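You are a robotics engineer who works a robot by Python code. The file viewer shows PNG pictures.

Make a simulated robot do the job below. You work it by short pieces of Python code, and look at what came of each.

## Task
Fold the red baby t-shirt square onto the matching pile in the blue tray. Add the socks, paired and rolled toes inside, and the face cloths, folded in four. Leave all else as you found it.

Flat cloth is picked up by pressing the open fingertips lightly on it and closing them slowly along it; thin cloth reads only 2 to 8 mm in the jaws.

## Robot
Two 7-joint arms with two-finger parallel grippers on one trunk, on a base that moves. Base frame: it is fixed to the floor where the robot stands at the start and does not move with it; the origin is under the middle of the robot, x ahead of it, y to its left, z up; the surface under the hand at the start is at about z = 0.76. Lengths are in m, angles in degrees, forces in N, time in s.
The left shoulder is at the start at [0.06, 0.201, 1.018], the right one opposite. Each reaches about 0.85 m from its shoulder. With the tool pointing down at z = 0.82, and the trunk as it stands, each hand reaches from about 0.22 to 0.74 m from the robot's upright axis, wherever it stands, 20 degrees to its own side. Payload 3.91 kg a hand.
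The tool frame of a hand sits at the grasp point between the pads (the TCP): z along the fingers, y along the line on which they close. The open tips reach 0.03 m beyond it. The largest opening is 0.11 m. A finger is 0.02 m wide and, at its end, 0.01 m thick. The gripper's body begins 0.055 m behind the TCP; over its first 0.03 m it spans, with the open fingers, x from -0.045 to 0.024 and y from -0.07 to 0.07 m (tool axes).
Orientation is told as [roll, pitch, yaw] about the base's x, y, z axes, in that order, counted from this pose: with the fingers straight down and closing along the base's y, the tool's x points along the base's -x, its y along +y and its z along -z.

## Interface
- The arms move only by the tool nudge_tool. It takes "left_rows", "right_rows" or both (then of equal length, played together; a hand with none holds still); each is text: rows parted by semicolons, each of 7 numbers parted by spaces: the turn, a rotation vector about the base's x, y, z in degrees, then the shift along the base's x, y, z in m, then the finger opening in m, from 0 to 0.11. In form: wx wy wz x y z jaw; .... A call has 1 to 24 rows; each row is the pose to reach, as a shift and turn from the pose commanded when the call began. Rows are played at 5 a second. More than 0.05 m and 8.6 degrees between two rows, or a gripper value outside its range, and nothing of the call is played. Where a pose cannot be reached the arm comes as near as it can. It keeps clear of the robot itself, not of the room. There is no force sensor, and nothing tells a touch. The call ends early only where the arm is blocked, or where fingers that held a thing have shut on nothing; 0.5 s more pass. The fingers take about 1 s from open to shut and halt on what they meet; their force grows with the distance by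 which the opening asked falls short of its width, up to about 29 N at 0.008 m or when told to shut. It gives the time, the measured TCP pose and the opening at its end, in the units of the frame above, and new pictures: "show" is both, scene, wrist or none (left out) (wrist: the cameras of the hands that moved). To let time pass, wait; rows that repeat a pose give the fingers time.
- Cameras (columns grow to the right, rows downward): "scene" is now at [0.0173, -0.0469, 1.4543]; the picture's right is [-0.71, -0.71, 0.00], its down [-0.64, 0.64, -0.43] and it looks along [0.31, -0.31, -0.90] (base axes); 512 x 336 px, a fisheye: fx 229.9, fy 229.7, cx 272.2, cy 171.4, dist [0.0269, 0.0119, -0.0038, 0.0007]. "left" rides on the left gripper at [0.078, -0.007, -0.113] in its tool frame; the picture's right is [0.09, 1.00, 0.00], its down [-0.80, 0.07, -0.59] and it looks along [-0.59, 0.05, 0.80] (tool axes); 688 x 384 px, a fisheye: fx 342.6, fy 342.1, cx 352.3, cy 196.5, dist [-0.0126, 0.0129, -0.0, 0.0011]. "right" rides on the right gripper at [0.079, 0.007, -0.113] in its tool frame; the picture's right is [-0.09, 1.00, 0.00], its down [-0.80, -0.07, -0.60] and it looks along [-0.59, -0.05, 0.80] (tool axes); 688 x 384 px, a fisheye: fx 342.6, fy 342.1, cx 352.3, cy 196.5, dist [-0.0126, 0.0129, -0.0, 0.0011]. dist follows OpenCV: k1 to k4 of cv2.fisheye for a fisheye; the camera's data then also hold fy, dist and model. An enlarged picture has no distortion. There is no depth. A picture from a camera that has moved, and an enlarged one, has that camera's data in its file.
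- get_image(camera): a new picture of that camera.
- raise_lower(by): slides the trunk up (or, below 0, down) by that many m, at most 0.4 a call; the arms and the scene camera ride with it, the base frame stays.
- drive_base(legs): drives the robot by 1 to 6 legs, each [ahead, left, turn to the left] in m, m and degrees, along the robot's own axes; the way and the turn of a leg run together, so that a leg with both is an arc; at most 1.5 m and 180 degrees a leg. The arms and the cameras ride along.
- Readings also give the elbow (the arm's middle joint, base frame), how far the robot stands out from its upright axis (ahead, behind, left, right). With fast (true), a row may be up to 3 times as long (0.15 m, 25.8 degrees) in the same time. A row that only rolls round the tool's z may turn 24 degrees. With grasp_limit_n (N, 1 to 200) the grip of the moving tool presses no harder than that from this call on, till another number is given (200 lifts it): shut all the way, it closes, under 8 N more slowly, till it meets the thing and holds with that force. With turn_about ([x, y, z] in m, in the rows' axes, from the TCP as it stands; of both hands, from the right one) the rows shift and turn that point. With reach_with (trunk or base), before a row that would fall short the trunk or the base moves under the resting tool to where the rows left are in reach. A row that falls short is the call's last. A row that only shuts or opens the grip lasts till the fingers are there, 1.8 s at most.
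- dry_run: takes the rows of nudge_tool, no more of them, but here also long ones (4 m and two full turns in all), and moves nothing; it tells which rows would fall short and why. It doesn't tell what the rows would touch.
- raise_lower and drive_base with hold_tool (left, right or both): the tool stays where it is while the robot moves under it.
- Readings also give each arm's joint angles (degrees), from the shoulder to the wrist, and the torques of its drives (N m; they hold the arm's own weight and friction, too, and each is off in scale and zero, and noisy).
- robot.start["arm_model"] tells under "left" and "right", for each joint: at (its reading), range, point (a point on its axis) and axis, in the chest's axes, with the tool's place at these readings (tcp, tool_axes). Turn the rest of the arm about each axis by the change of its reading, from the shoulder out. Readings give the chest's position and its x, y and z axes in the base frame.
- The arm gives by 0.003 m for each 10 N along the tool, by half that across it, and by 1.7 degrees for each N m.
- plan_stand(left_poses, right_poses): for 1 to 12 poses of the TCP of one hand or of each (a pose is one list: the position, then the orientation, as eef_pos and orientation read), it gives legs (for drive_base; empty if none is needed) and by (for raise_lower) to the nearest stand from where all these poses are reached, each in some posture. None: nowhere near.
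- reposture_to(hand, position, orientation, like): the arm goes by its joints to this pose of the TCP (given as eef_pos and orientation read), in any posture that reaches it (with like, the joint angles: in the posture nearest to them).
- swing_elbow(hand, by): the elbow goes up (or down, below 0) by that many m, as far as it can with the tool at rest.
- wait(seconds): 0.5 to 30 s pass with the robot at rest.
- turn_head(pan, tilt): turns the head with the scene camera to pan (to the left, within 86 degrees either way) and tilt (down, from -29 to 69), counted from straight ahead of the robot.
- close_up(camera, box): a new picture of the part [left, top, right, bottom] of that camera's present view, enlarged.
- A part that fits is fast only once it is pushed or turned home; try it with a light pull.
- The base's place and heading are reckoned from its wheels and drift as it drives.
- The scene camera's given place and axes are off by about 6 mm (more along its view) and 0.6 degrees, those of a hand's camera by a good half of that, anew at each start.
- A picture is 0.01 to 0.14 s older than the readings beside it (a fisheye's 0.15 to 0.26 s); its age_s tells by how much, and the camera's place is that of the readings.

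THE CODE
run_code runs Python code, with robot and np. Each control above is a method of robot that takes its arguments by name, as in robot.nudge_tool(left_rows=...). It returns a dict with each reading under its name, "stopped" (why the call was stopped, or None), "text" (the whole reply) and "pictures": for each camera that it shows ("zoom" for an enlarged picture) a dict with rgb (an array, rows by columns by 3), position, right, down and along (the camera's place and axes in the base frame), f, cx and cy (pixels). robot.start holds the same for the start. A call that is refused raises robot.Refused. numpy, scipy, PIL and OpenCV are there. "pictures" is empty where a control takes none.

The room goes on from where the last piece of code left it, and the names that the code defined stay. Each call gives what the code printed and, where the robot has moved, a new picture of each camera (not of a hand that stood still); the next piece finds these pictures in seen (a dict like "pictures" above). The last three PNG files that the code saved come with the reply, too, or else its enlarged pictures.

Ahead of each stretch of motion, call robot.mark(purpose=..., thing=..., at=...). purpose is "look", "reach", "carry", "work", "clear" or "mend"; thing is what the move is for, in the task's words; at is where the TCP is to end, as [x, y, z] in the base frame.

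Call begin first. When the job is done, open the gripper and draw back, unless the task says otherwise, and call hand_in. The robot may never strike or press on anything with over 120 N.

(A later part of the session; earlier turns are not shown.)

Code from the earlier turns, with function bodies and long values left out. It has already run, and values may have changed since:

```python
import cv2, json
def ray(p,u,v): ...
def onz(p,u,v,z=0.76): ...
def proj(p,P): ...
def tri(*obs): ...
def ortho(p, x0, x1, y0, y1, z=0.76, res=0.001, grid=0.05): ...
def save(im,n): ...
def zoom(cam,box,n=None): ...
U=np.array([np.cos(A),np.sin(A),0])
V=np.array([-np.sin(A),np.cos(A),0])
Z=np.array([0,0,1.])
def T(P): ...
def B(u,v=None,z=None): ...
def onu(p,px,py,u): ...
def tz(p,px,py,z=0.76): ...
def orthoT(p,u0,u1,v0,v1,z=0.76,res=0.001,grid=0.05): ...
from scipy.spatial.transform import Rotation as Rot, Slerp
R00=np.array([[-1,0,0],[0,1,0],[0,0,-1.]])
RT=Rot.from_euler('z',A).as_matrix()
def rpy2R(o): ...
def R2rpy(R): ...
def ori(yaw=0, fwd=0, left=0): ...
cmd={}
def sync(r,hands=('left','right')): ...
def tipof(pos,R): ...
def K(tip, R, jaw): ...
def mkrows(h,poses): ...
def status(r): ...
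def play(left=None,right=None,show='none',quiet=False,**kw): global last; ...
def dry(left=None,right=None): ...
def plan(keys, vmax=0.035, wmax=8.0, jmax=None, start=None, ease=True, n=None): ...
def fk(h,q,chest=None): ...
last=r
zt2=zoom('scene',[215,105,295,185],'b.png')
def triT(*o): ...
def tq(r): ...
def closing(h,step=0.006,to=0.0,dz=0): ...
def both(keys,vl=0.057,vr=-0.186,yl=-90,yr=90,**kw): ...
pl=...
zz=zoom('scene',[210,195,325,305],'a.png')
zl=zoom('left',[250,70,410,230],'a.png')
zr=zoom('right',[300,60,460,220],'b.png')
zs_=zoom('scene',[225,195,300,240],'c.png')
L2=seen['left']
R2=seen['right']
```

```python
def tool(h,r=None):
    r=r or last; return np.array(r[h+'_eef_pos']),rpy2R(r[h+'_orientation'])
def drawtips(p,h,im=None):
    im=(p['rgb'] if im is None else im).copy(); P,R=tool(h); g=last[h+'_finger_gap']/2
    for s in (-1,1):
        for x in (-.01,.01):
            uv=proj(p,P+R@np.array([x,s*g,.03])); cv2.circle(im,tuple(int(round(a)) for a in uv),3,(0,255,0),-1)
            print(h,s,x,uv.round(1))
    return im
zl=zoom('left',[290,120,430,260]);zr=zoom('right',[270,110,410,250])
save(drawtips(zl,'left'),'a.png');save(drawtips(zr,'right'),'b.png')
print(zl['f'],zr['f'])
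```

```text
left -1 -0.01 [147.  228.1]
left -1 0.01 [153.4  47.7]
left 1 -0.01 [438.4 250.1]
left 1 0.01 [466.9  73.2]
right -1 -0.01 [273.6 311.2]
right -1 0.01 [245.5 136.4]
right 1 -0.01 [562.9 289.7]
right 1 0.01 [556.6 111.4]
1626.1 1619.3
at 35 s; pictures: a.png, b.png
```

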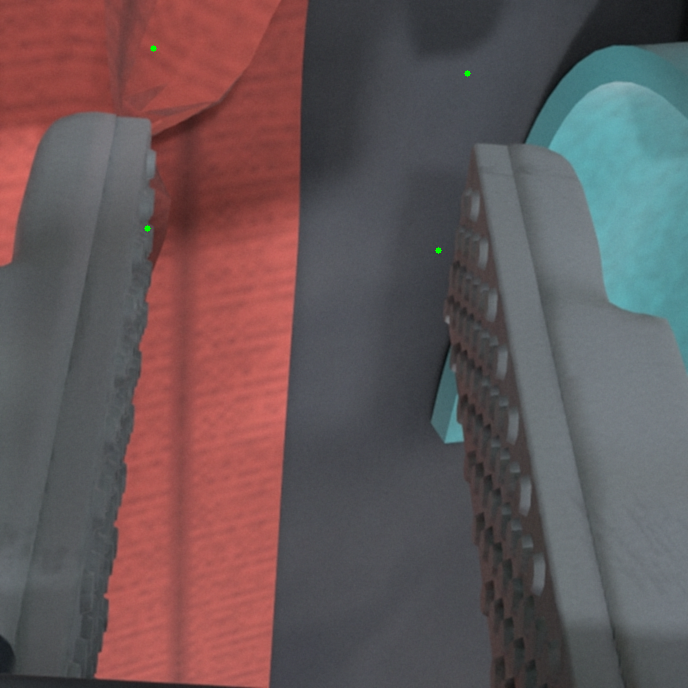

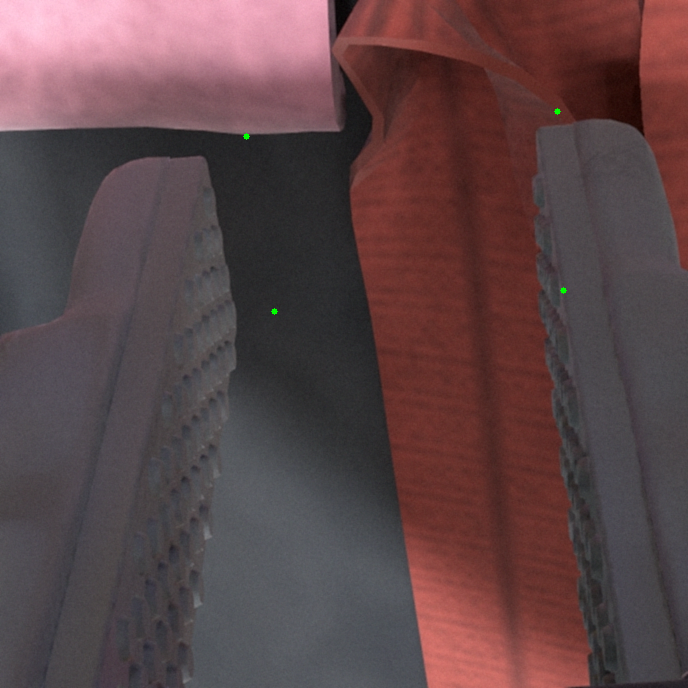

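```python
def fix(p,cam):
    q=dict(p)
    if cam=='scene': q['position']=p['position']-0.004*U-0.008*V
    else:
        P,R=tool(cam)
        d={'left':-0.0065*np.array([-0.80,0.07,-0.59])-0.0004*np.array([.09,1,0]),'right':0.0029*np.array([-0.09,1,0])-0.0015*np.array([-0.80,-0.07,-0.60])}[cam]
        q['position']=p['position']+R@d
    return q
def pic(cam): return fix(robot.get_image(camera=cam)['pictures'][cam],cam)
def zm(cam,box,n=None): return fix(zoom(cam,box,n),cam)
def o2(yaw=0,tilt=0,roll=0):
    # yaw about vertical, tilt about the closing axis (tips ahead of the hand), roll about the finger-width axis (tips to the tool's +y)
    return RT@Rot.from_euler('ZYX',[yaw,-tilt,roll],degrees=True).as_matrix()@R00
def lowz(R,jaw):
    # how far the lowest finger corner lies under the tip centre
    return max(-(R@np.array([x,s*(jaw/2+t),-d]))[2] for x in(-.01,.01) for s in(-1,1) for t,d in((0,0),(.006,0),(.01,.003)))
robot.mark(purpose='reach',thing='red baby t-shirt: left sleeve and side seam',at=B(0.47,0.117,0.79).tolist())
Lk=[K((0.66,0.06,0.815),ori(-75,26),0.03),K((0.53,0.115,0.825),o2(-40,24),0.028),K((0.474,0.117,0.80),o2(-27,22),0.026)]
Rk=[K((0.685,-0.16,0.805),ori(75,26),0.03),K((0.672,-0.04,0.805),ori(30,25),0.028),K((0.672,0.054,0.795),o2(2.6,24),0.026)]
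pl=plan({'left':Lk,'right':Rk})
dry(**pl)
r=play(**pl)
L3=pic('left');R3=pic('right')
save(orthoT(L3,0.38,0.6,0.0,0.2,z=0.764,res=0.0003,grid=0.02),'a.png')
save(orthoT(R3,0.56,0.78,-0.06,0.14,z=0.764,res=0.0003,grid=0.02),'b.png')
```

```text
every row is in reach
t=38.5 stopped=None
 left tip [0.4729 0.1174 0.8012] err [-1.2  0.4  1.2] rot 0.2 gap 0.0272 elbow [0.31 0.19 1.32] q [-24  64 -16 107 -28  -6   6]
 right tip [0.6711 0.0549 0.7966] err [-0.8  1.   1.6] rot 0.4 gap 0.0270 elbow [ 0.37 -0.03  1.24] q [-24  80 -24  64 -14  22  38]
at 38 s; pictures: scene, right, left, a.png, b.png
```

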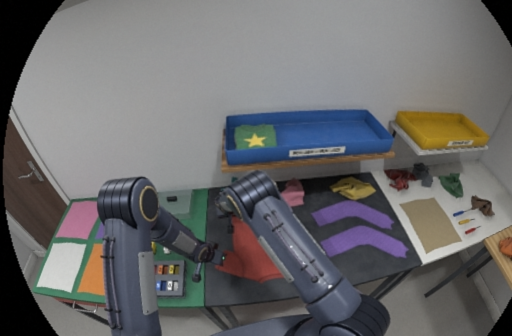

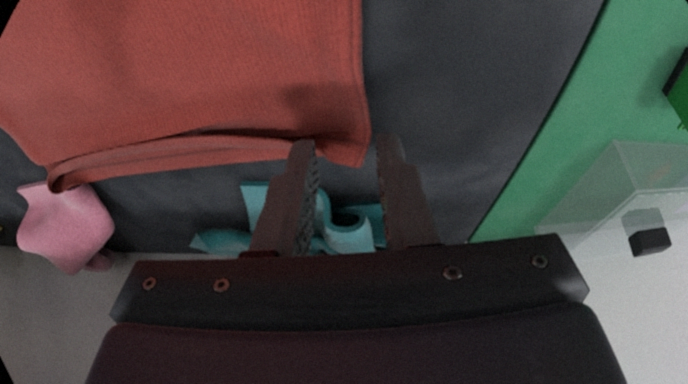

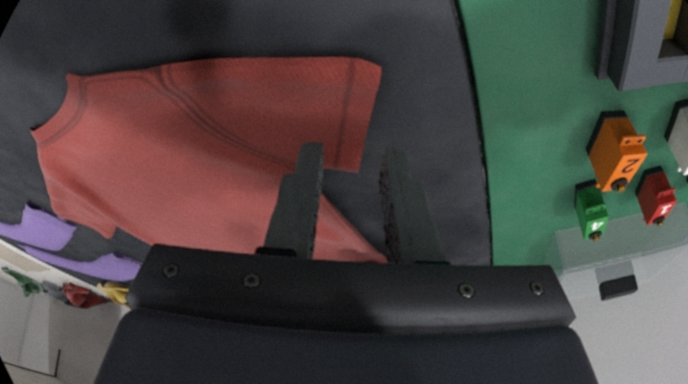

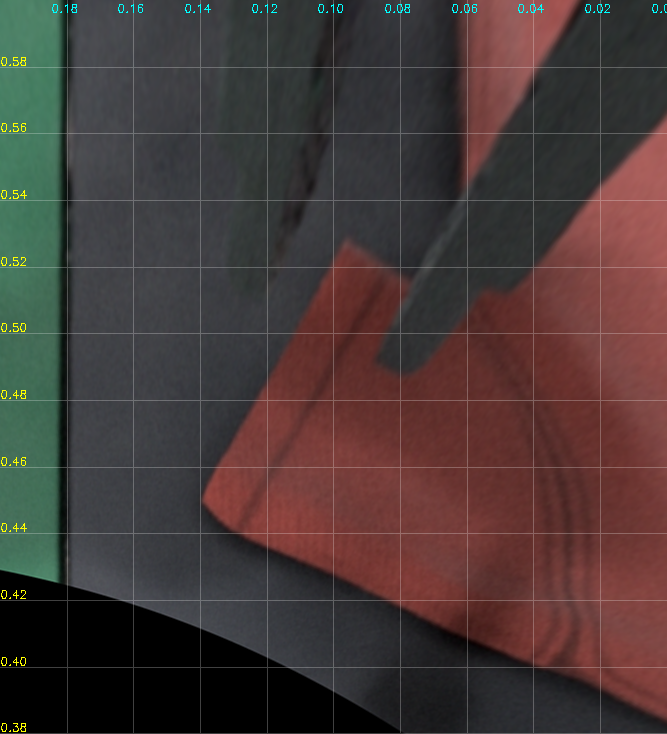

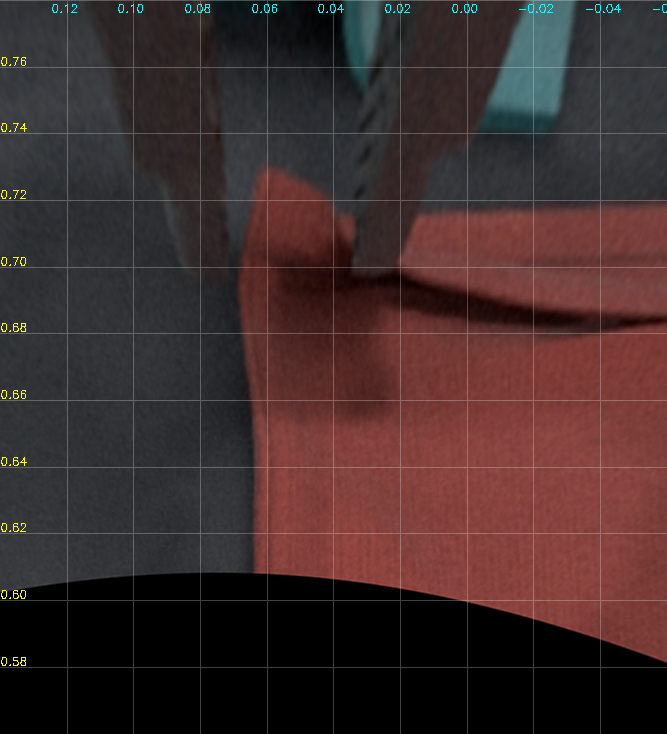

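```python
def dirv(a): return np.array([np.cos(np.radians(a)),np.sin(np.radians(a)),0])
def pinch_keys(c,yaw,tilt,jaw,zc=0.7595,roll=0):
    R=o2(yaw,tilt,roll); return K((c[0],c[1],zc+lowz(R,jaw)),R,jaw)
def closerows(k,shift=(0,0),n=6,extra=2):
    p,R,j=k; s=B(shift[0],shift[1],0)
    return [[p+s*min(1,(i+1)/n),R,j*max(0,1-(i+1)/n)] for i in range(n+extra)]
O=np.array([0.52,-0.0715,0]);ang=2.4
def ab(p): d=np.array([p[0],p[1],0])-O; return d@dirv(ang),d@dirv(ang+90)
def uv(a,b): return (O+a*dirv(ang)+b*dirv(ang+90))[:2]
nL=dirv(61)[:2]; nR=dirv(92.4)[:2]
cL=np.array([0.471,0.1096]);cR=np.array([0.675,0.050])
kL=pinch_keys(cL,-29,22,0.027);kR=pinch_keys(cR,2.4,24,0.027)
eL=cL-0.0115*nL;eR=cR-0.0115*nR
print(ab(eL),ab(eR))
def arc(e,bf,yaw0,yaw1,tilt0,tilt1,roll1,zend,hfac=0.8,side=1,z0=0.765):
    a,b=ab(e);D=abs(b-bf);b1=bf-side*(D-0.005);ks=[]
    for t,hh in ((0.12,0.35),(0.3,0.78),(0.5,1.0),(0.72,0.72),(0.9,0.3),(1.0,0.0)):
        bb=b+(b1-b)*t; z=z0+(zend-z0)*t+hh*hfac*D
        ks.append(K((*uv(a,bb),z),o2(yaw0+(yaw1-yaw0)*t,tilt0+(tilt1-tilt0)*min(1,2*t),roll1*t),0))
    return ks
fL=arc(eL,0.073,-29,30,22,28,0,0.774);fR=arc(eR,0.073,2.4,2.4,24,24,22,0.776,hfac=0.65)
st={'left':closerows(kL,-0.0115*nL)[-1],'right':closerows(kR,-0.0115*nR)[-1]}
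pf=plan({'left':fL,'right':fR},start=st,vmax=0.02)
print(len(pf['left']))
d=dry(left=[kL]+pf['left'],right=[kR]+pf['right'])
```

```text
(np.float64(-0.0473649485506527), np.float64(0.17317721739496778)) (np.float64(0.15995193059342086), np.float64(0.10340269752898534))
15
every row is in reach
at 38 s; pictures: scene
```

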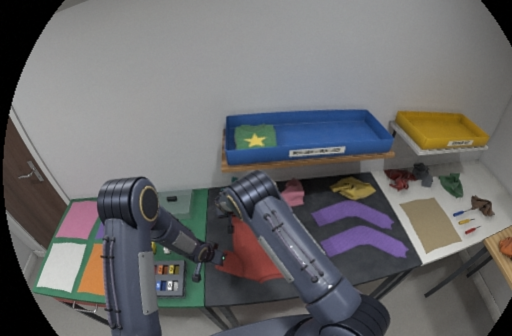

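```python
def up(k,dz): return [k[0]+Z*dz,k[1],k[2]]
pl=plan({'left':[up(kL,0.012),kL],'right':[up(kR,0.012),kR]},vmax=[0.015,0.007])
r=play(left=pl['left']+[kL]+closerows(kL,-0.0115*nL),right=pl['right']+[kR]+closerows(kR,-0.0115*nR))
zl=zoom('left',[270,70,450,250],'a.png');zr=zoom('right',[250,70,430,250],'b.png')
```

```text
t=41.3 stopped=None
 left tip [0.4654 0.1008 0.7658] err [-0.2  1.3  2.5] rot 0.3 gap 0.0046 elbow [0.32 0.17 1.29] q [-26  71 -17 105 -26 -10   6]
 right tip [0.6743 0.0399 0.7663] err [-1.3  1.3  2.7] rot 0.3 gap 0.0036 elbow [ 0.38 -0.04  1.22] q [-21  83 -25  63 -14  19  38]
at 41 s; pictures: scene, right, left, a.png, b.png
```

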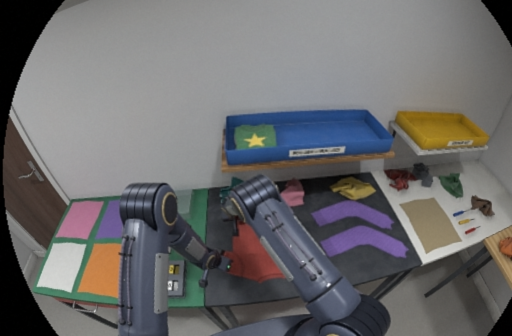

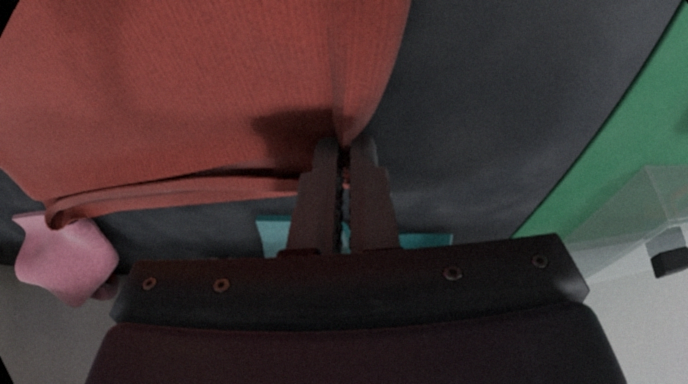

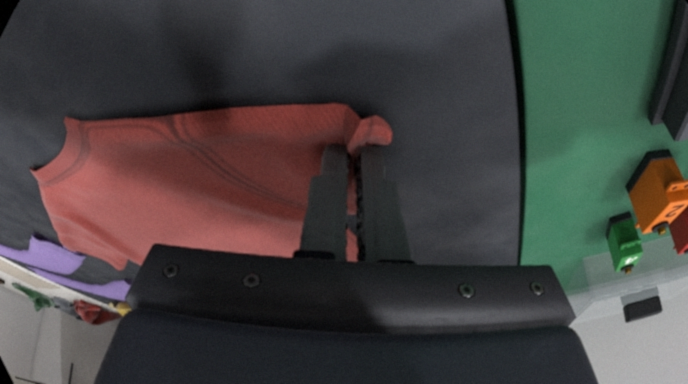

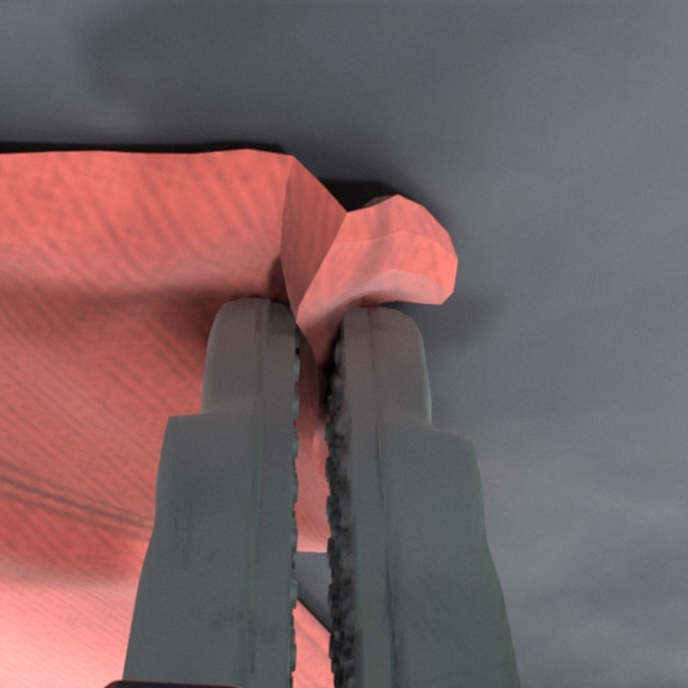

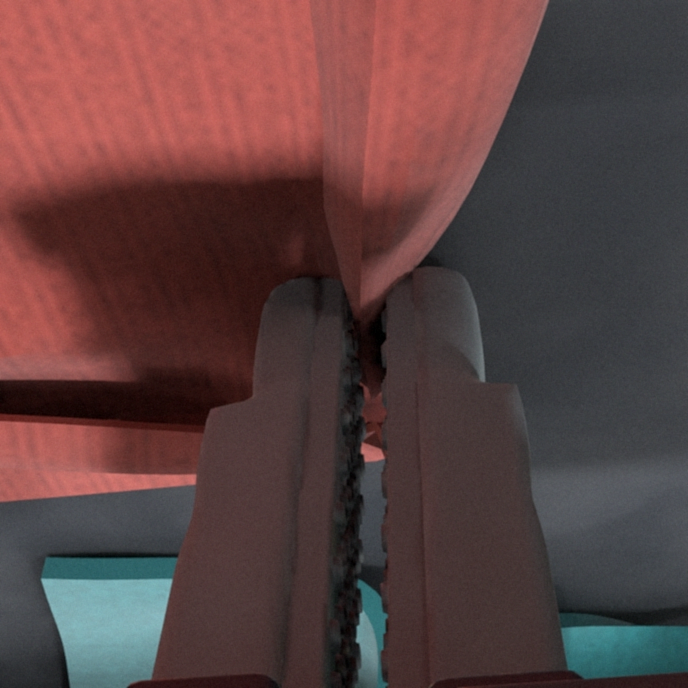

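```python
robot.mark(purpose='work',thing='red baby t-shirt: fold the left side in',at=pf['left'][-1][0].tolist())
r=play(**pf)
zz=zm('scene',[200,195,325,305],'a.png')
```

```text
t=45.8 stopped=None
 left tip [ 0.4732 -0.095   0.7752] err [-0.6  0.6  1.1] rot 0.3 gap 0.0044 elbow [ 0.16 -0.09  1.21] q [-75  98 -40  73  11  30  79]
 right tip [ 0.6768 -0.0161  0.7774] err [-1.1  1.2  1.4] rot 0.2 gap 0.0036 elbow [ 0.42 -0.23  1.21] q [ 13  73  10  71 -21  12   6]
at 46 s; pictures: scene, right, left, a.png
```

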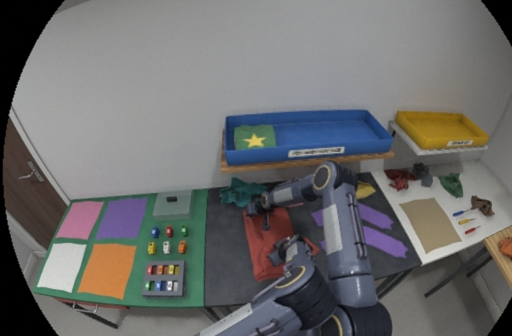

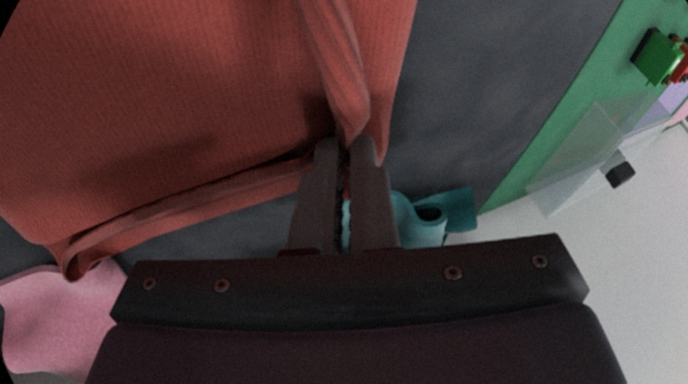

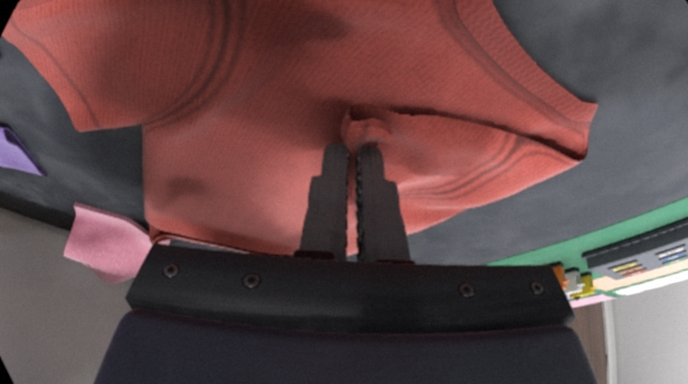

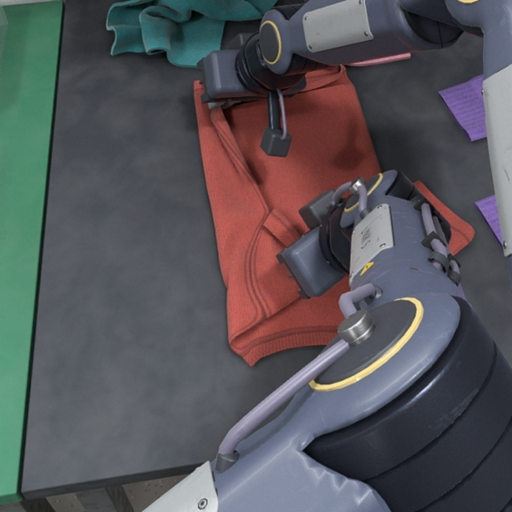

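```python
save(orthoT(zz,0.33,0.76,-0.32,0.1,z=0.766,res=0.0006,grid=0.02),'a.png')
save(orthoT(pic('right'),0.56,0.78,-0.22,0.06,z=0.766,res=0.0004,grid=0.02),'b.png')
save(orthoT(pic('left'),0.33,0.66,-0.30,0.06,z=0.766,res=0.0005,grid=0.02),'c.png')
```

```text
at 46 s; pictures: a.png, b.png, c.png
```

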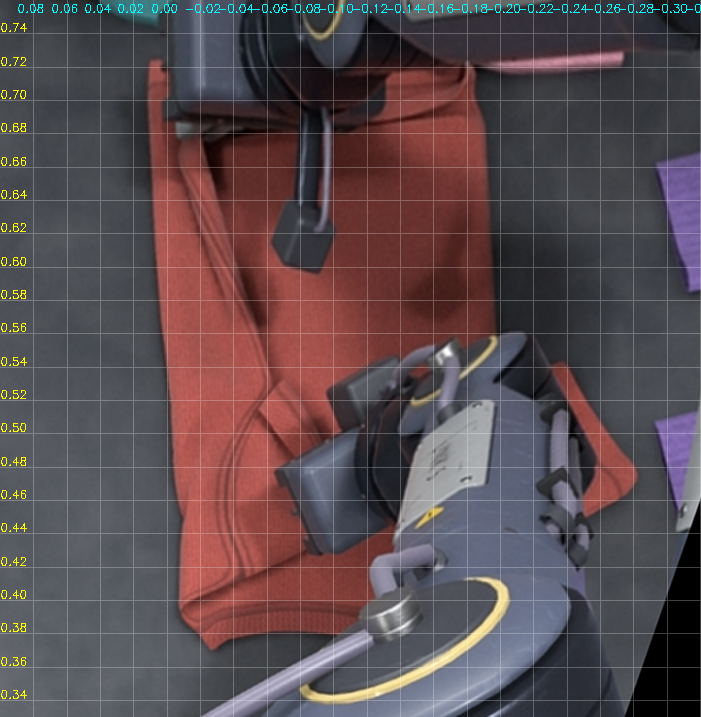

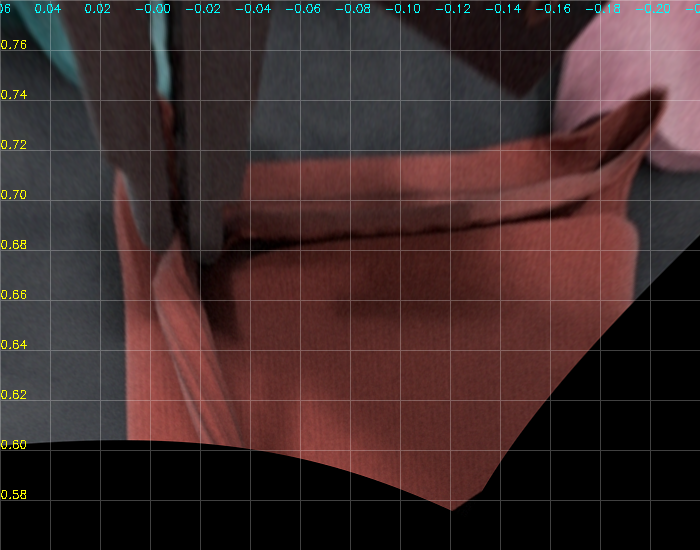

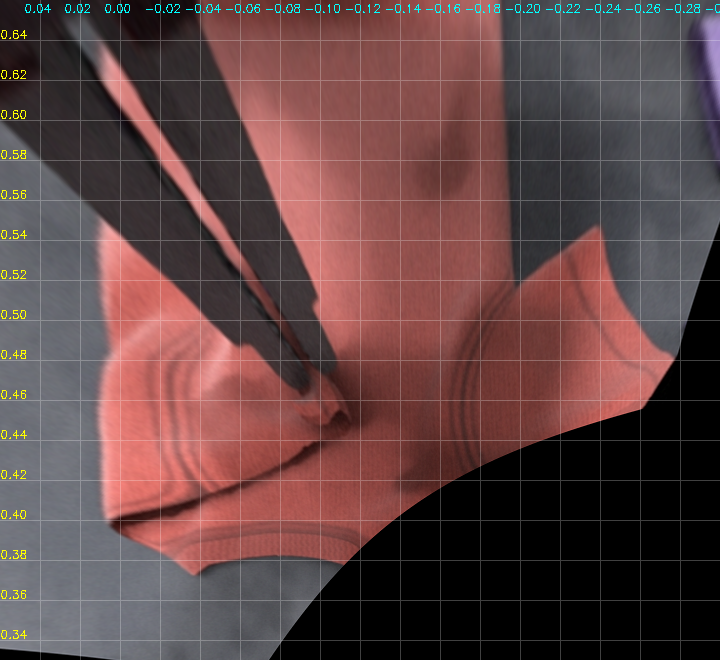

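```python
robot.mark(purpose='clear',thing='red baby t-shirt',at=B(0.47,-0.11,0.84).tolist())
def rel(h,d,jaw,R=None):
    p,R0_,j=cmd[h]; t=tipof(p,R0_)+np.array(d); return K(t,R0_ if R is None else R,jaw)
yl=dirv(120)
Lk=[rel('left',-0.008*yl,0.018),rel('left',-0.018*yl+[0,0,.002],0.03),rel('left',-0.03*yl+[0,0,.008],0.034),rel('left',-0.04*yl+[0,0,.035],0.034)]
Rk=[rel('right',[0,-.008,.001],0.018),rel('right',[0,-.018,.004],0.03),rel('right',[0,-.03,.01],0.034),rel('right',[0,-.04,.032],0.034)]
pl=plan({'left':Lk,'right':Rk},vmax=[.006,.006,.008,.015],ease=False)
r=play(**pl)
zz=zm('scene',[200,195,325,305],'a.png')
```

```text
t=48.2 stopped=None
 left tip [ 0.4927 -0.1294  0.8104] err [-0.8  1.   1.4] rot 0.2 gap 0.0350 elbow [ 0.17 -0.09  1.21] q [-74  96 -41  64  10  39  78]
 right tip [ 0.6766 -0.0555  0.8091] err [-1.1  1.9  1.2] rot 0.4 gap 0.0350 elbow [ 0.41 -0.27  1.23] q [ 17  67  13  75 -21  15   3]
at 48 s; pictures: scene, right, left, a.png
```

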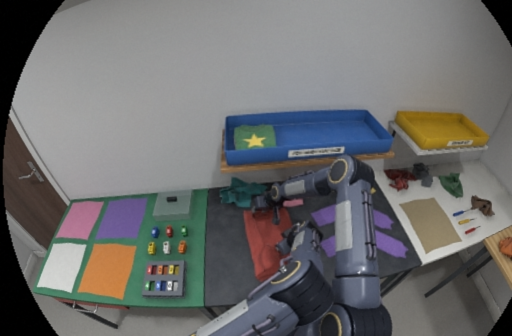

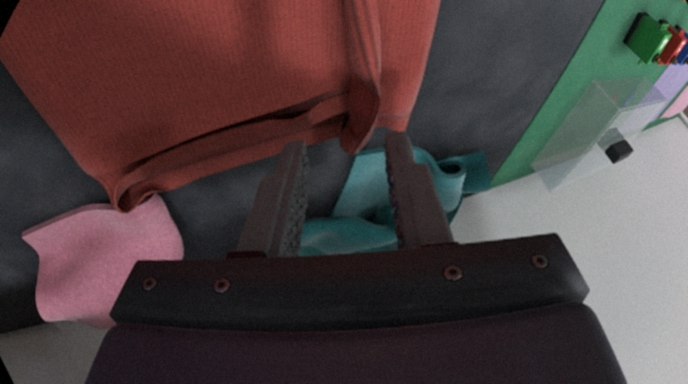

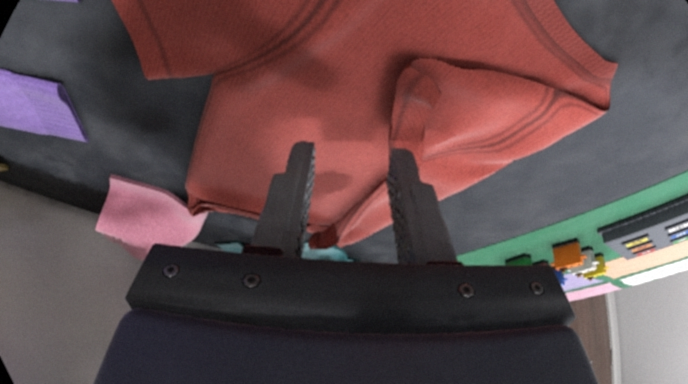

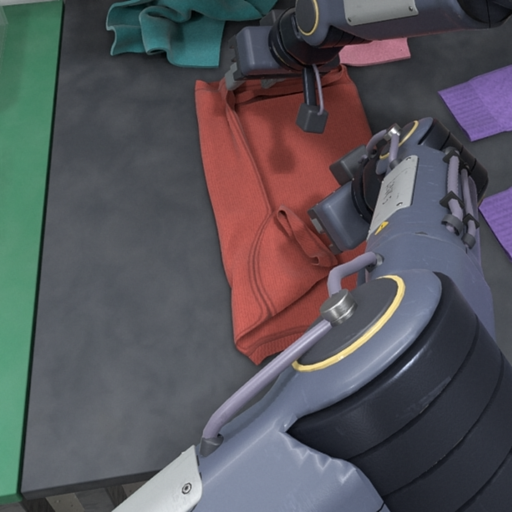

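```python
cL=np.array([0.494,-0.253]);cR=np.array([0.672,-0.182])
nL=dirv(-58.3)[:2];nR=dirv(-87.6)[:2]
kL=pinch_keys(cL,31.7,20,0.023);kR=pinch_keys(cR,2.4,24,0.023)
pl=plan({'left':[up(kL,0.035)],'right':[up(kR,0.03)]},vmax=0.03)
eL=cL-0.0095*nL;eR=cR-0.0095*nR
fL=arc(eL,-0.074,31.7,-27,20,26,0,0.779,side=-1);fR=arc(eR,-0.074,2.4,2.4,24,26,-14,0.776,hfac=0.65,side=-1)
st={'left':closerows(kL,-0.0095*nL)[-1],'right':closerows(kR,-0.0095*nR)[-1]}
pf=plan({'left':fL,'right':fR},start=st,vmax=0.02)
d=dry(left=pl['left']+[kL]+pf['left'],right=pl['right']+[kR]+pf['right'])
```

```text
left hand would fall short: row 7 (row 7: joint 2, 4 at its end (1 is at the shoulder); short by 0.024 m and 0.0 degrees; another posture of the arm reaches the last pose; with reach_with the robot looks for a place from which the rows are in reach)
at 48 s; pictures: scene
```

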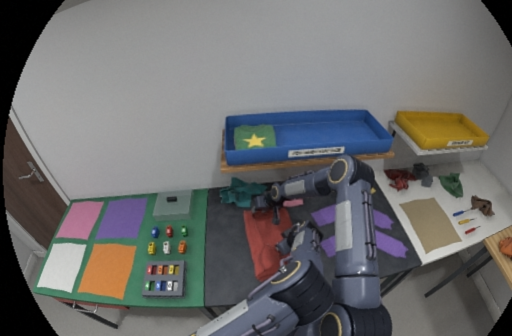

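```python
robot.mark(purpose='reach',thing='red baby t-shirt: right sleeve and side seam',at=kL[0].tolist())
s=-0.085*V
r=robot.drive_base(legs=[[float(s[0]),float(s[1]),-9.65]],hold_tool='both'); last=r; print(r['text']); sync(r); status(r)
d=dry(left=pl['left']+[kL]+pf['left'],right=pl['right']+[kR]+pf['right'])
```

```text
time_s: 50.7
left_eef_pos: [0.452, -0.2166, 0.8363]
left_orientation: [0.1, -28.1, 19.9]
left_finger_gap: 0.035
left_joint angles: [-65.4, 87.8, -42.6, 87.2, 9.7, 22.5, 72.7]
left_joint torques: [-3.27, -18.38, -4.2, -2.27, -0.37, -0.01, -0.03]
left_elbow: [0.163, -0.199, 1.256]
right_eef_pos: [0.6452, -0.1788, 0.835]
right_orientation: [21.8, -23.9, -7.4]
right_finger_gap: 0.035
right_joint angles: [-4.1, 80.0, 11.1, 58.0, -22.6, 21.9, 12.6]
right_joint torques: [-5.09, -29.8, 3.47, -2.73, 0.06, -0.47, 0.02]
right_elbow: [0.332, -0.346, 1.202]
trunk travel left (down, up): [-0.582, 0.008]
robot x, y, heading: [-0.0223, -0.0823, -9.6]
stands out: [0.7, 0.29, 0.29, 0.29]
chest position: [-0.018, -0.0843, 1.1381]
chest axes: [[0.9856, -0.1691, -0.0024], [0.1691, 0.9856, 0.0006], [0.0023, -0.001, 1.0]]
head pan, tilt: [-17.9, 42.0]
t=50.7 stopped=None
 left tip [ 0.4942 -0.1308  0.8098] err [0. 0. 0.] rot 0.0 gap 0.0350 elbow [ 0.19 -0.17  1.26] q [-65  88 -43  87  10  22  73]
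 right tip [ 0.6769 -0.0565  0.8095] err [0. 0. 0.] rot 0.0 gap 0.0350 elbow [ 0.39 -0.29  1.2 ] q [ -4  80  11  58 -23  22  13]
every row is in reach
at 51 s; pictures: scene
```

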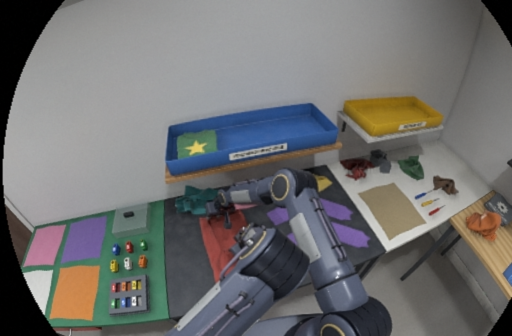

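```python
pl=plan({'left':[up(kL,0.035)],'right':[up(kR,0.03)]},vmax=0.03)
r=play(**pl)
L3=pic('left');R3=pic('right')
save(orthoT(L3,0.40,0.62,-0.32,-0.12,z=0.764,res=0.0003,grid=0.02),'a.png')
save(orthoT(R3,0.56,0.78,-0.26,0.04,z=0.764,res=0.0004,grid=0.02),'b.png')
```

```text
t=54.2 stopped=None
 left tip [ 0.4941 -0.2532  0.7978] err [ 0.1 -0.2 -0.1] rot 0.2 gap 0.0230 elbow [ 0.27 -0.12  1.23] q [-50  89 -13  59 -28  47  99]
 right tip [ 0.6723 -0.1819  0.7937] err [0.2 0.1 0.1] rot 0.2 gap 0.0230 elbow [ 0.37 -0.24  1.24] q [-13  76 -14  66 -26  19  29]
at 54 s; pictures: scene, right, left, a.png, b.png
```

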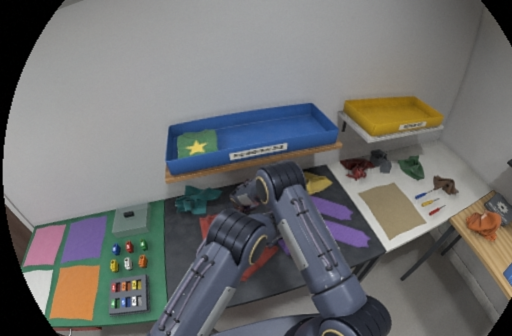

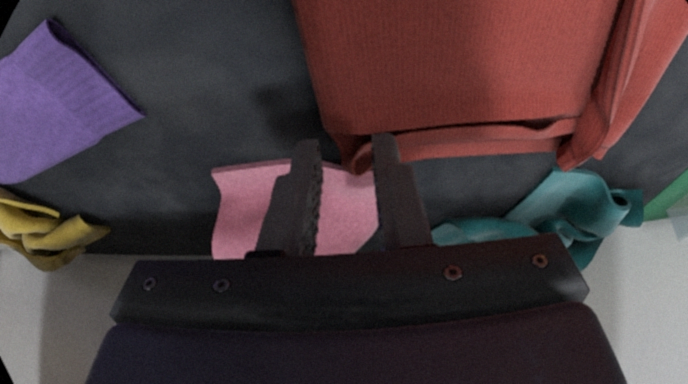

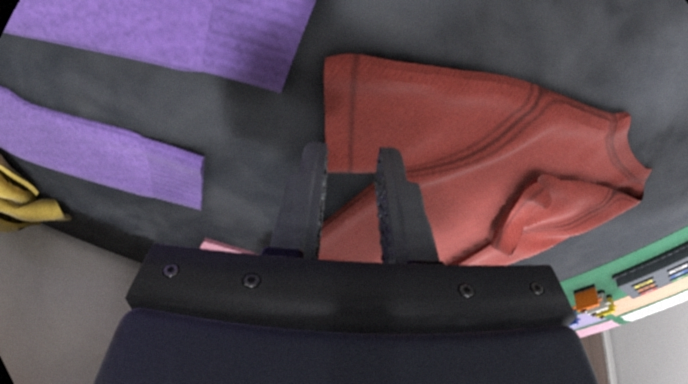

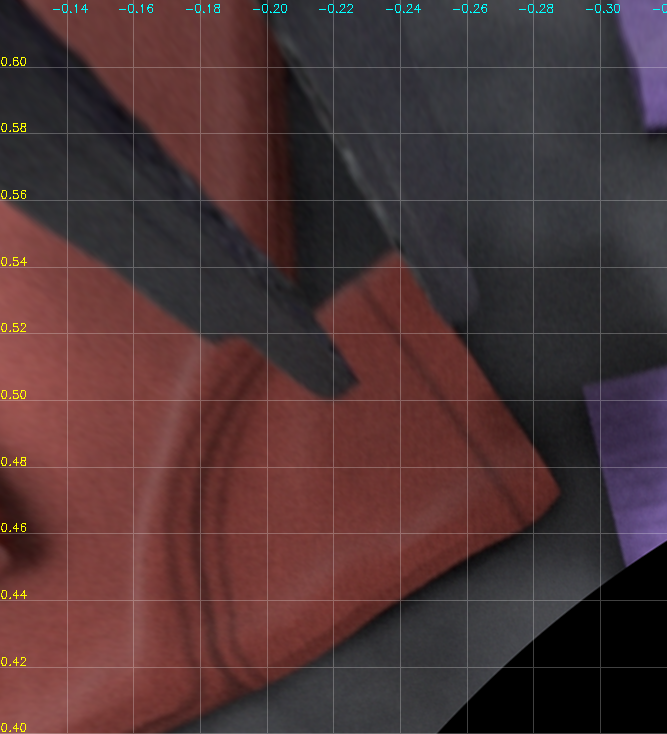

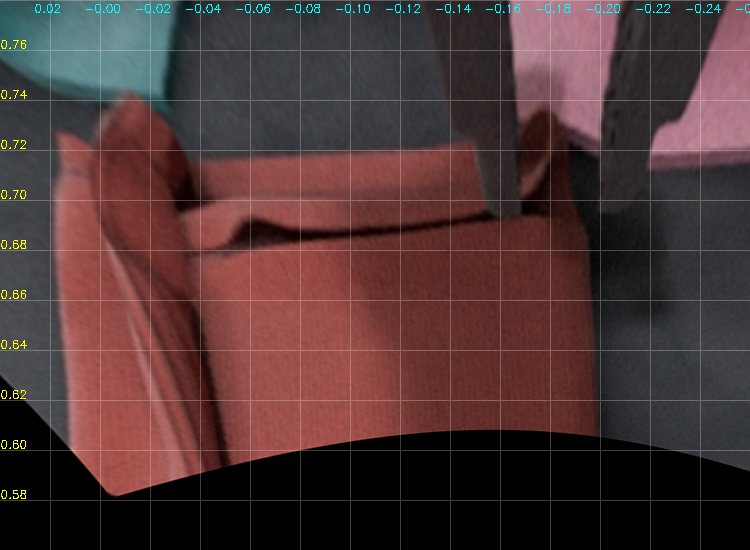

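```python
cL=np.array([0.495,-0.257]);cR=np.array([0.670,-0.1845])
nL=dirv(-56)[:2]
kL=pinch_keys(cL,34,20,0.023,zc=0.7600);kR=pinch_keys(cR,2.4,24,0.023,zc=0.7600)
eL=cL-0.0095*nL;eR=cR-0.0095*nR
pl=plan({'left':[up(kL,0.012),kL],'right':[up(kR,0.012),kR]},vmax=[0.015,0.007])
r=play(left=pl['left']+[kL]+closerows(kL,-0.0095*nL),right=pl['right']+[kR]+closerows(kR,-0.0095*nR))
zl=zoom('left',[270,70,450,250],'a.png');zr=zoom('right',[250,70,430,250],'b.png')
```

```text
t=57.0 stopped=None
 left tip [ 0.4906 -0.2503  0.7652] err [ 0.8 -1.2  1.8] rot 0.3 gap 0.0056 elbow [ 0.28 -0.13  1.21] q [-49  93 -12  57 -30  46 103]
 right tip [ 0.6702 -0.1761  0.7662] err [ 0.5 -1.   2.1] rot 0.3 gap 0.0022 elbow [ 0.38 -0.23  1.22] q [-14  80 -16  64 -26  18  30]
at 57 s; pictures: scene, right, left, a.png, b.png
```

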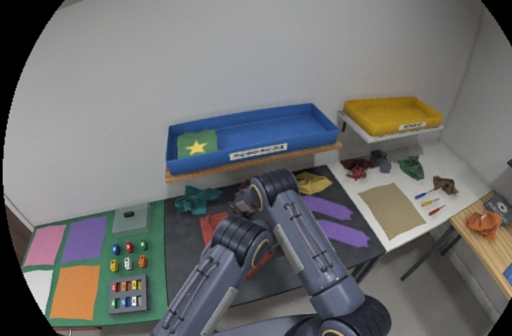

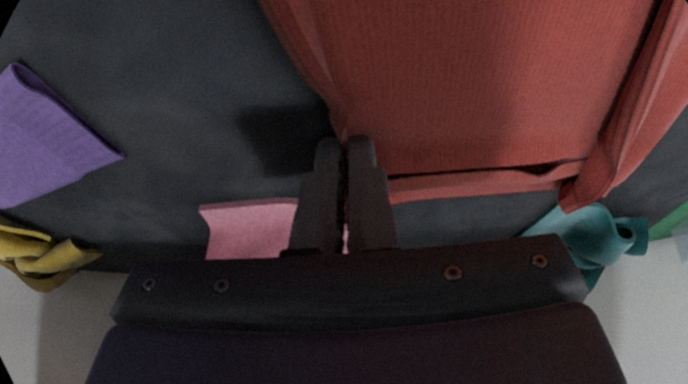

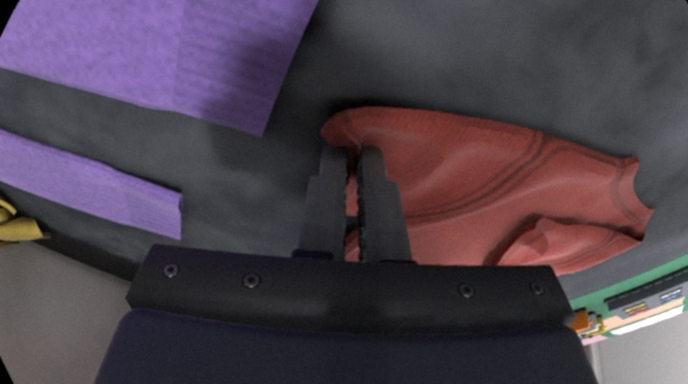

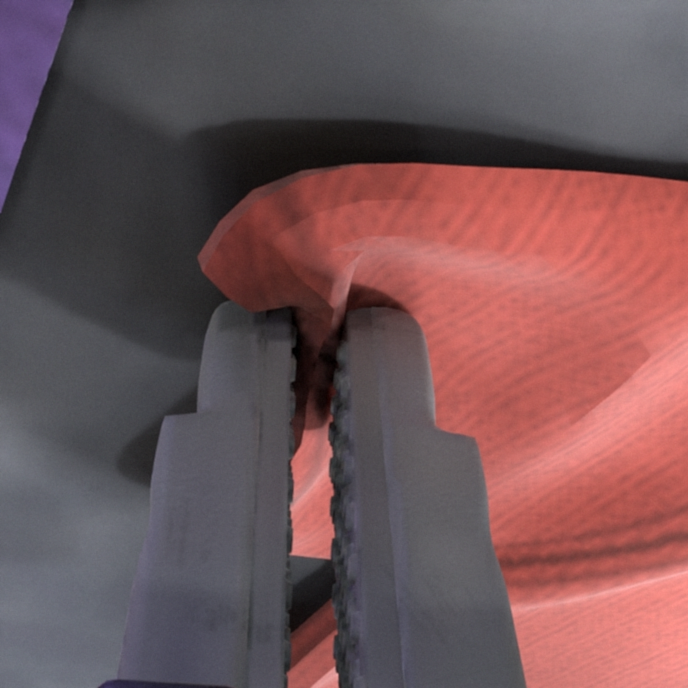

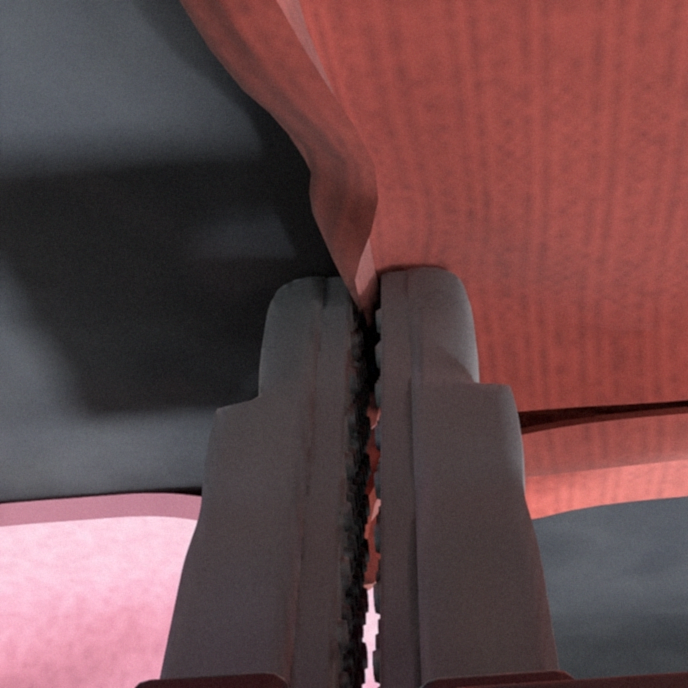

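```python
fL=arc(eL,-0.073,34,-26,20,26,0,0.783,side=-1);fR=arc(eR,-0.073,2.4,2.4,24,27,-16,0.776,hfac=0.65,side=-1)
pf=plan({'left':fL,'right':fR},vmax=0.02)
robot.mark(purpose='work',thing='red baby t-shirt: fold the right side in',at=pf['left'][-1][0].tolist())
dry(**pf)
r=play(**pf)
zz=zm('scene',[160,195,285,310],'a.png')
save(orthoT(pic('right'),0.56,0.78,-0.22,0.06,z=0.766,res=0.0004,grid=0.02),'b.png')
save(orthoT(pic('left'),0.33,0.66,-0.22,0.06,z=0.766,res=0.0005,grid=0.02),'c.png')
```

```text
every row is in reach
t=62.5 stopped=None
 left tip [ 0.4814 -0.0484  0.7823] err [ 0.1 -0.4 -0.7] rot 0.3 gap 0.0028 elbow [0.36 0.24 1.18] q [  19   75   34  108 -127   44   81]
 right tip [ 0.6664 -0.1076  0.7757] err [-0.2 -0.8 -0.3] rot 0.2 gap 0.0022 elbow [ 0.34 -0.11  1.19] q [-33  92 -32  53 -23  33  51]
at 63 s; pictures: scene, right, left, a.png, b.png, c.png
```

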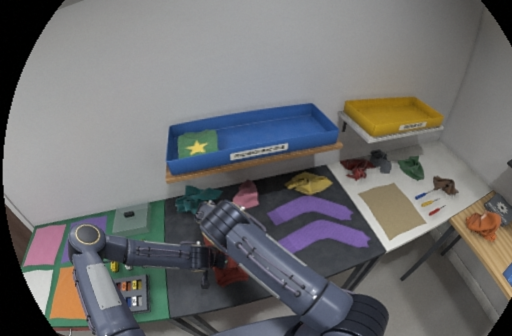

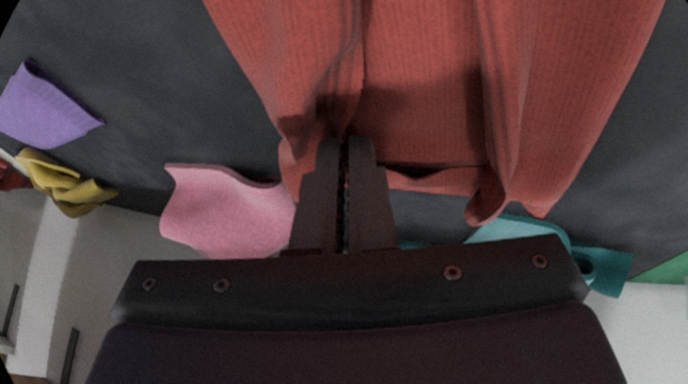

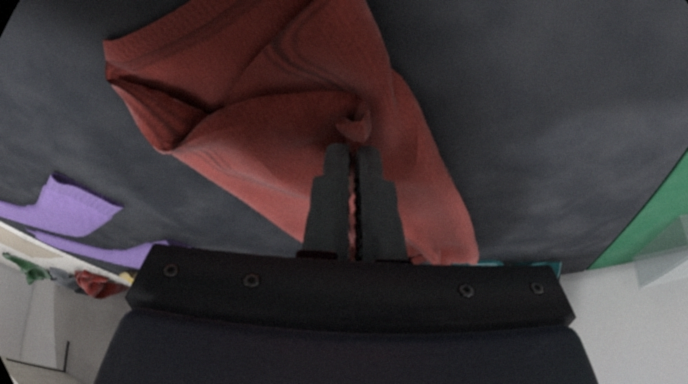

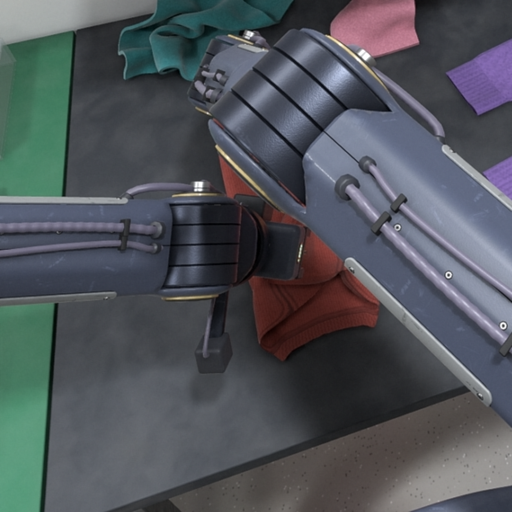

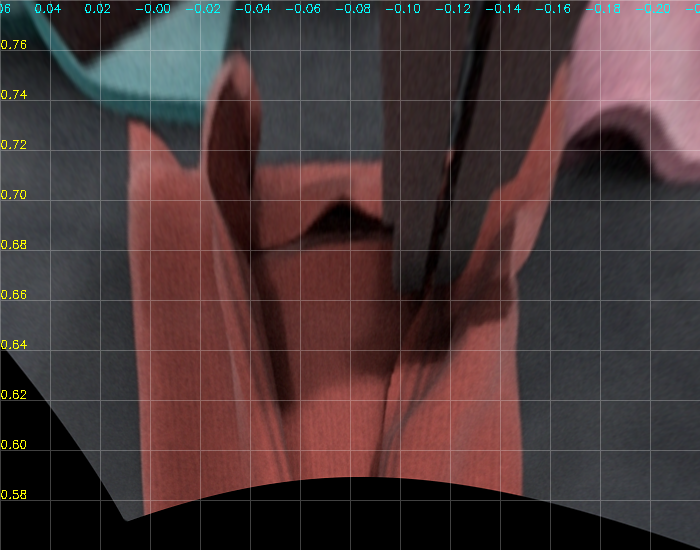

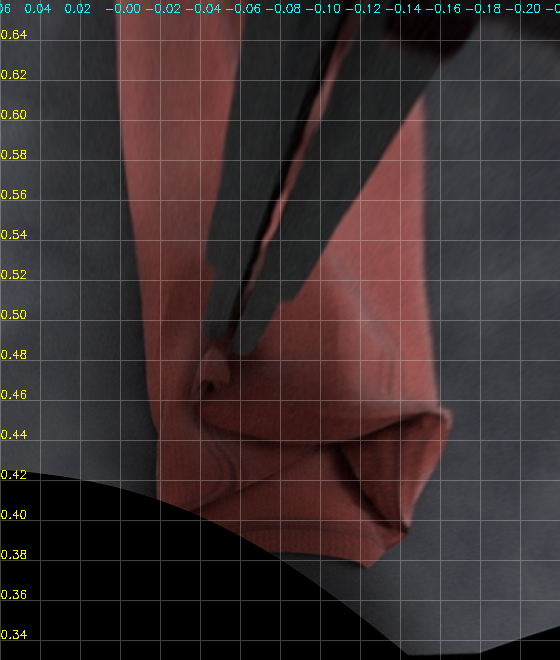

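```python
zl=zm('left',[80,0,420,230],'a.png')
zs_=zm('scene',[205,245,260,292],'b.png')
zr=zm('right',[240,40,420,220],'c.png')
```

```text
at 63 s; pictures: a.png, b.png, c.png
```

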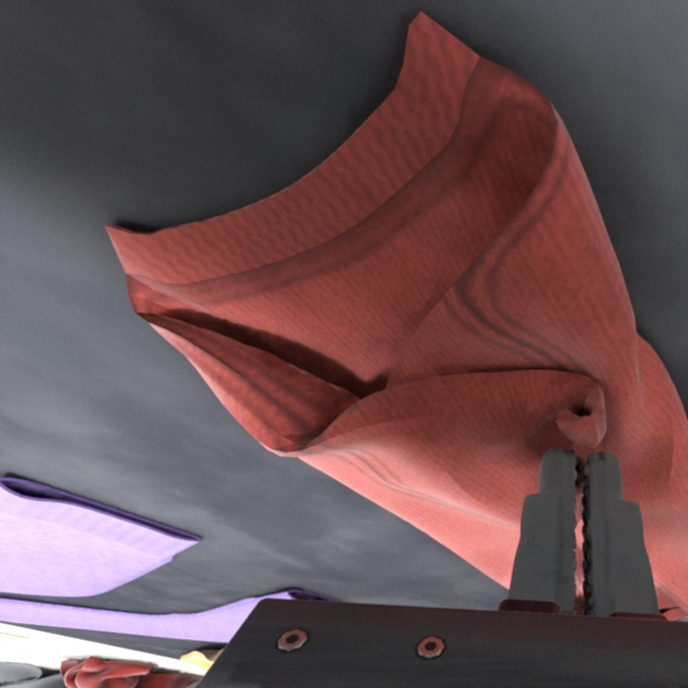

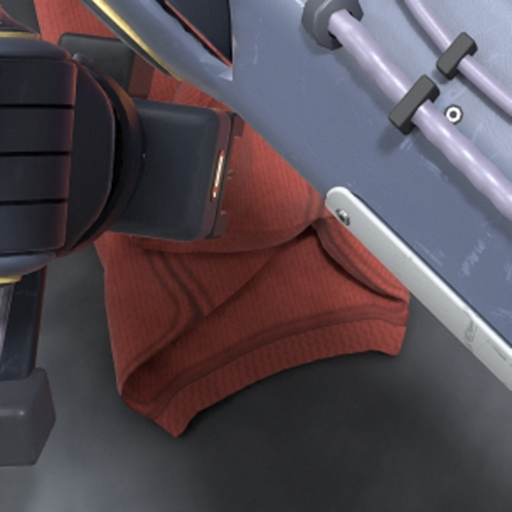

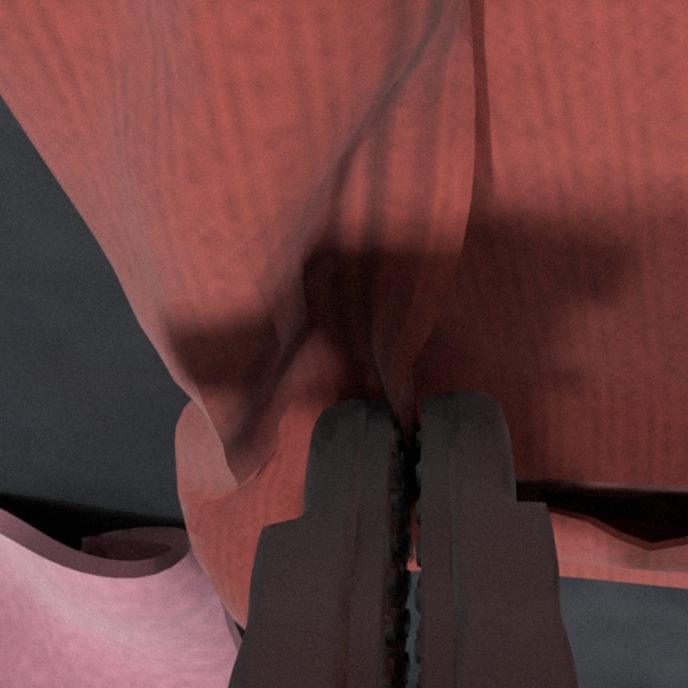

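```python
robot.mark(purpose='clear',thing='red baby t-shirt',at=B(0.41,-0.085,0.83).tolist())
yl=dirv(64)
Lk=[rel('left',0.006*yl,0.016),rel('left',0.012*yl+[0,0,.004],0.028),rel('left',0.014*yl+[0,0,.025],0.034),K((0.44,-0.065,0.815),o2(-12,10),0.045),K((0.408,-0.084,0.795),o2(2,0),0.05)]
Rk=[rel('right',[0,.010,.001],0.004),rel('right',[0,.022,.004],0.026),rel('right',[0,.028,.024],0.032),K((0.65,-0.11,0.815),o2(30,22),0.032),K((0.625,-0.15,0.825),ori(65,8,10),0.032)]
pl=plan({'left':Lk,'right':Rk},vmax=[.006,.006,.012,.03,.025])
dry(**pl)
r=play(**pl)
L3=pic('left');R3=pic('right')
save(orthoT(L3,0.33,0.76,-0.22,0.06,z=0.766,res=0.0006,grid=0.02),'a.png')
save(orthoT(R3,0.33,0.76,-0.22,0.06,z=0.766,res=0.0006,grid=0.02),'b.png')
```

```text
every row is in reach
t=66.8 stopped=None
 left tip [ 0.4076 -0.0853  0.7946] err [-0.4 -1.3 -0.4] rot 0.2 gap 0.0488 elbow [0.38 0.18 1.2 ] q [  7  77  39 100 -85  58  87]
 right tip [ 0.625  -0.1506  0.8251] err [-0.  -0.6  0. ] rot 0.2 gap 0.0314 elbow [ 0.37 -0.32  1.24] q [  0  72  13  64 -35  42 -38]
at 67 s; pictures: scene, right, left, a.png, b.png
```

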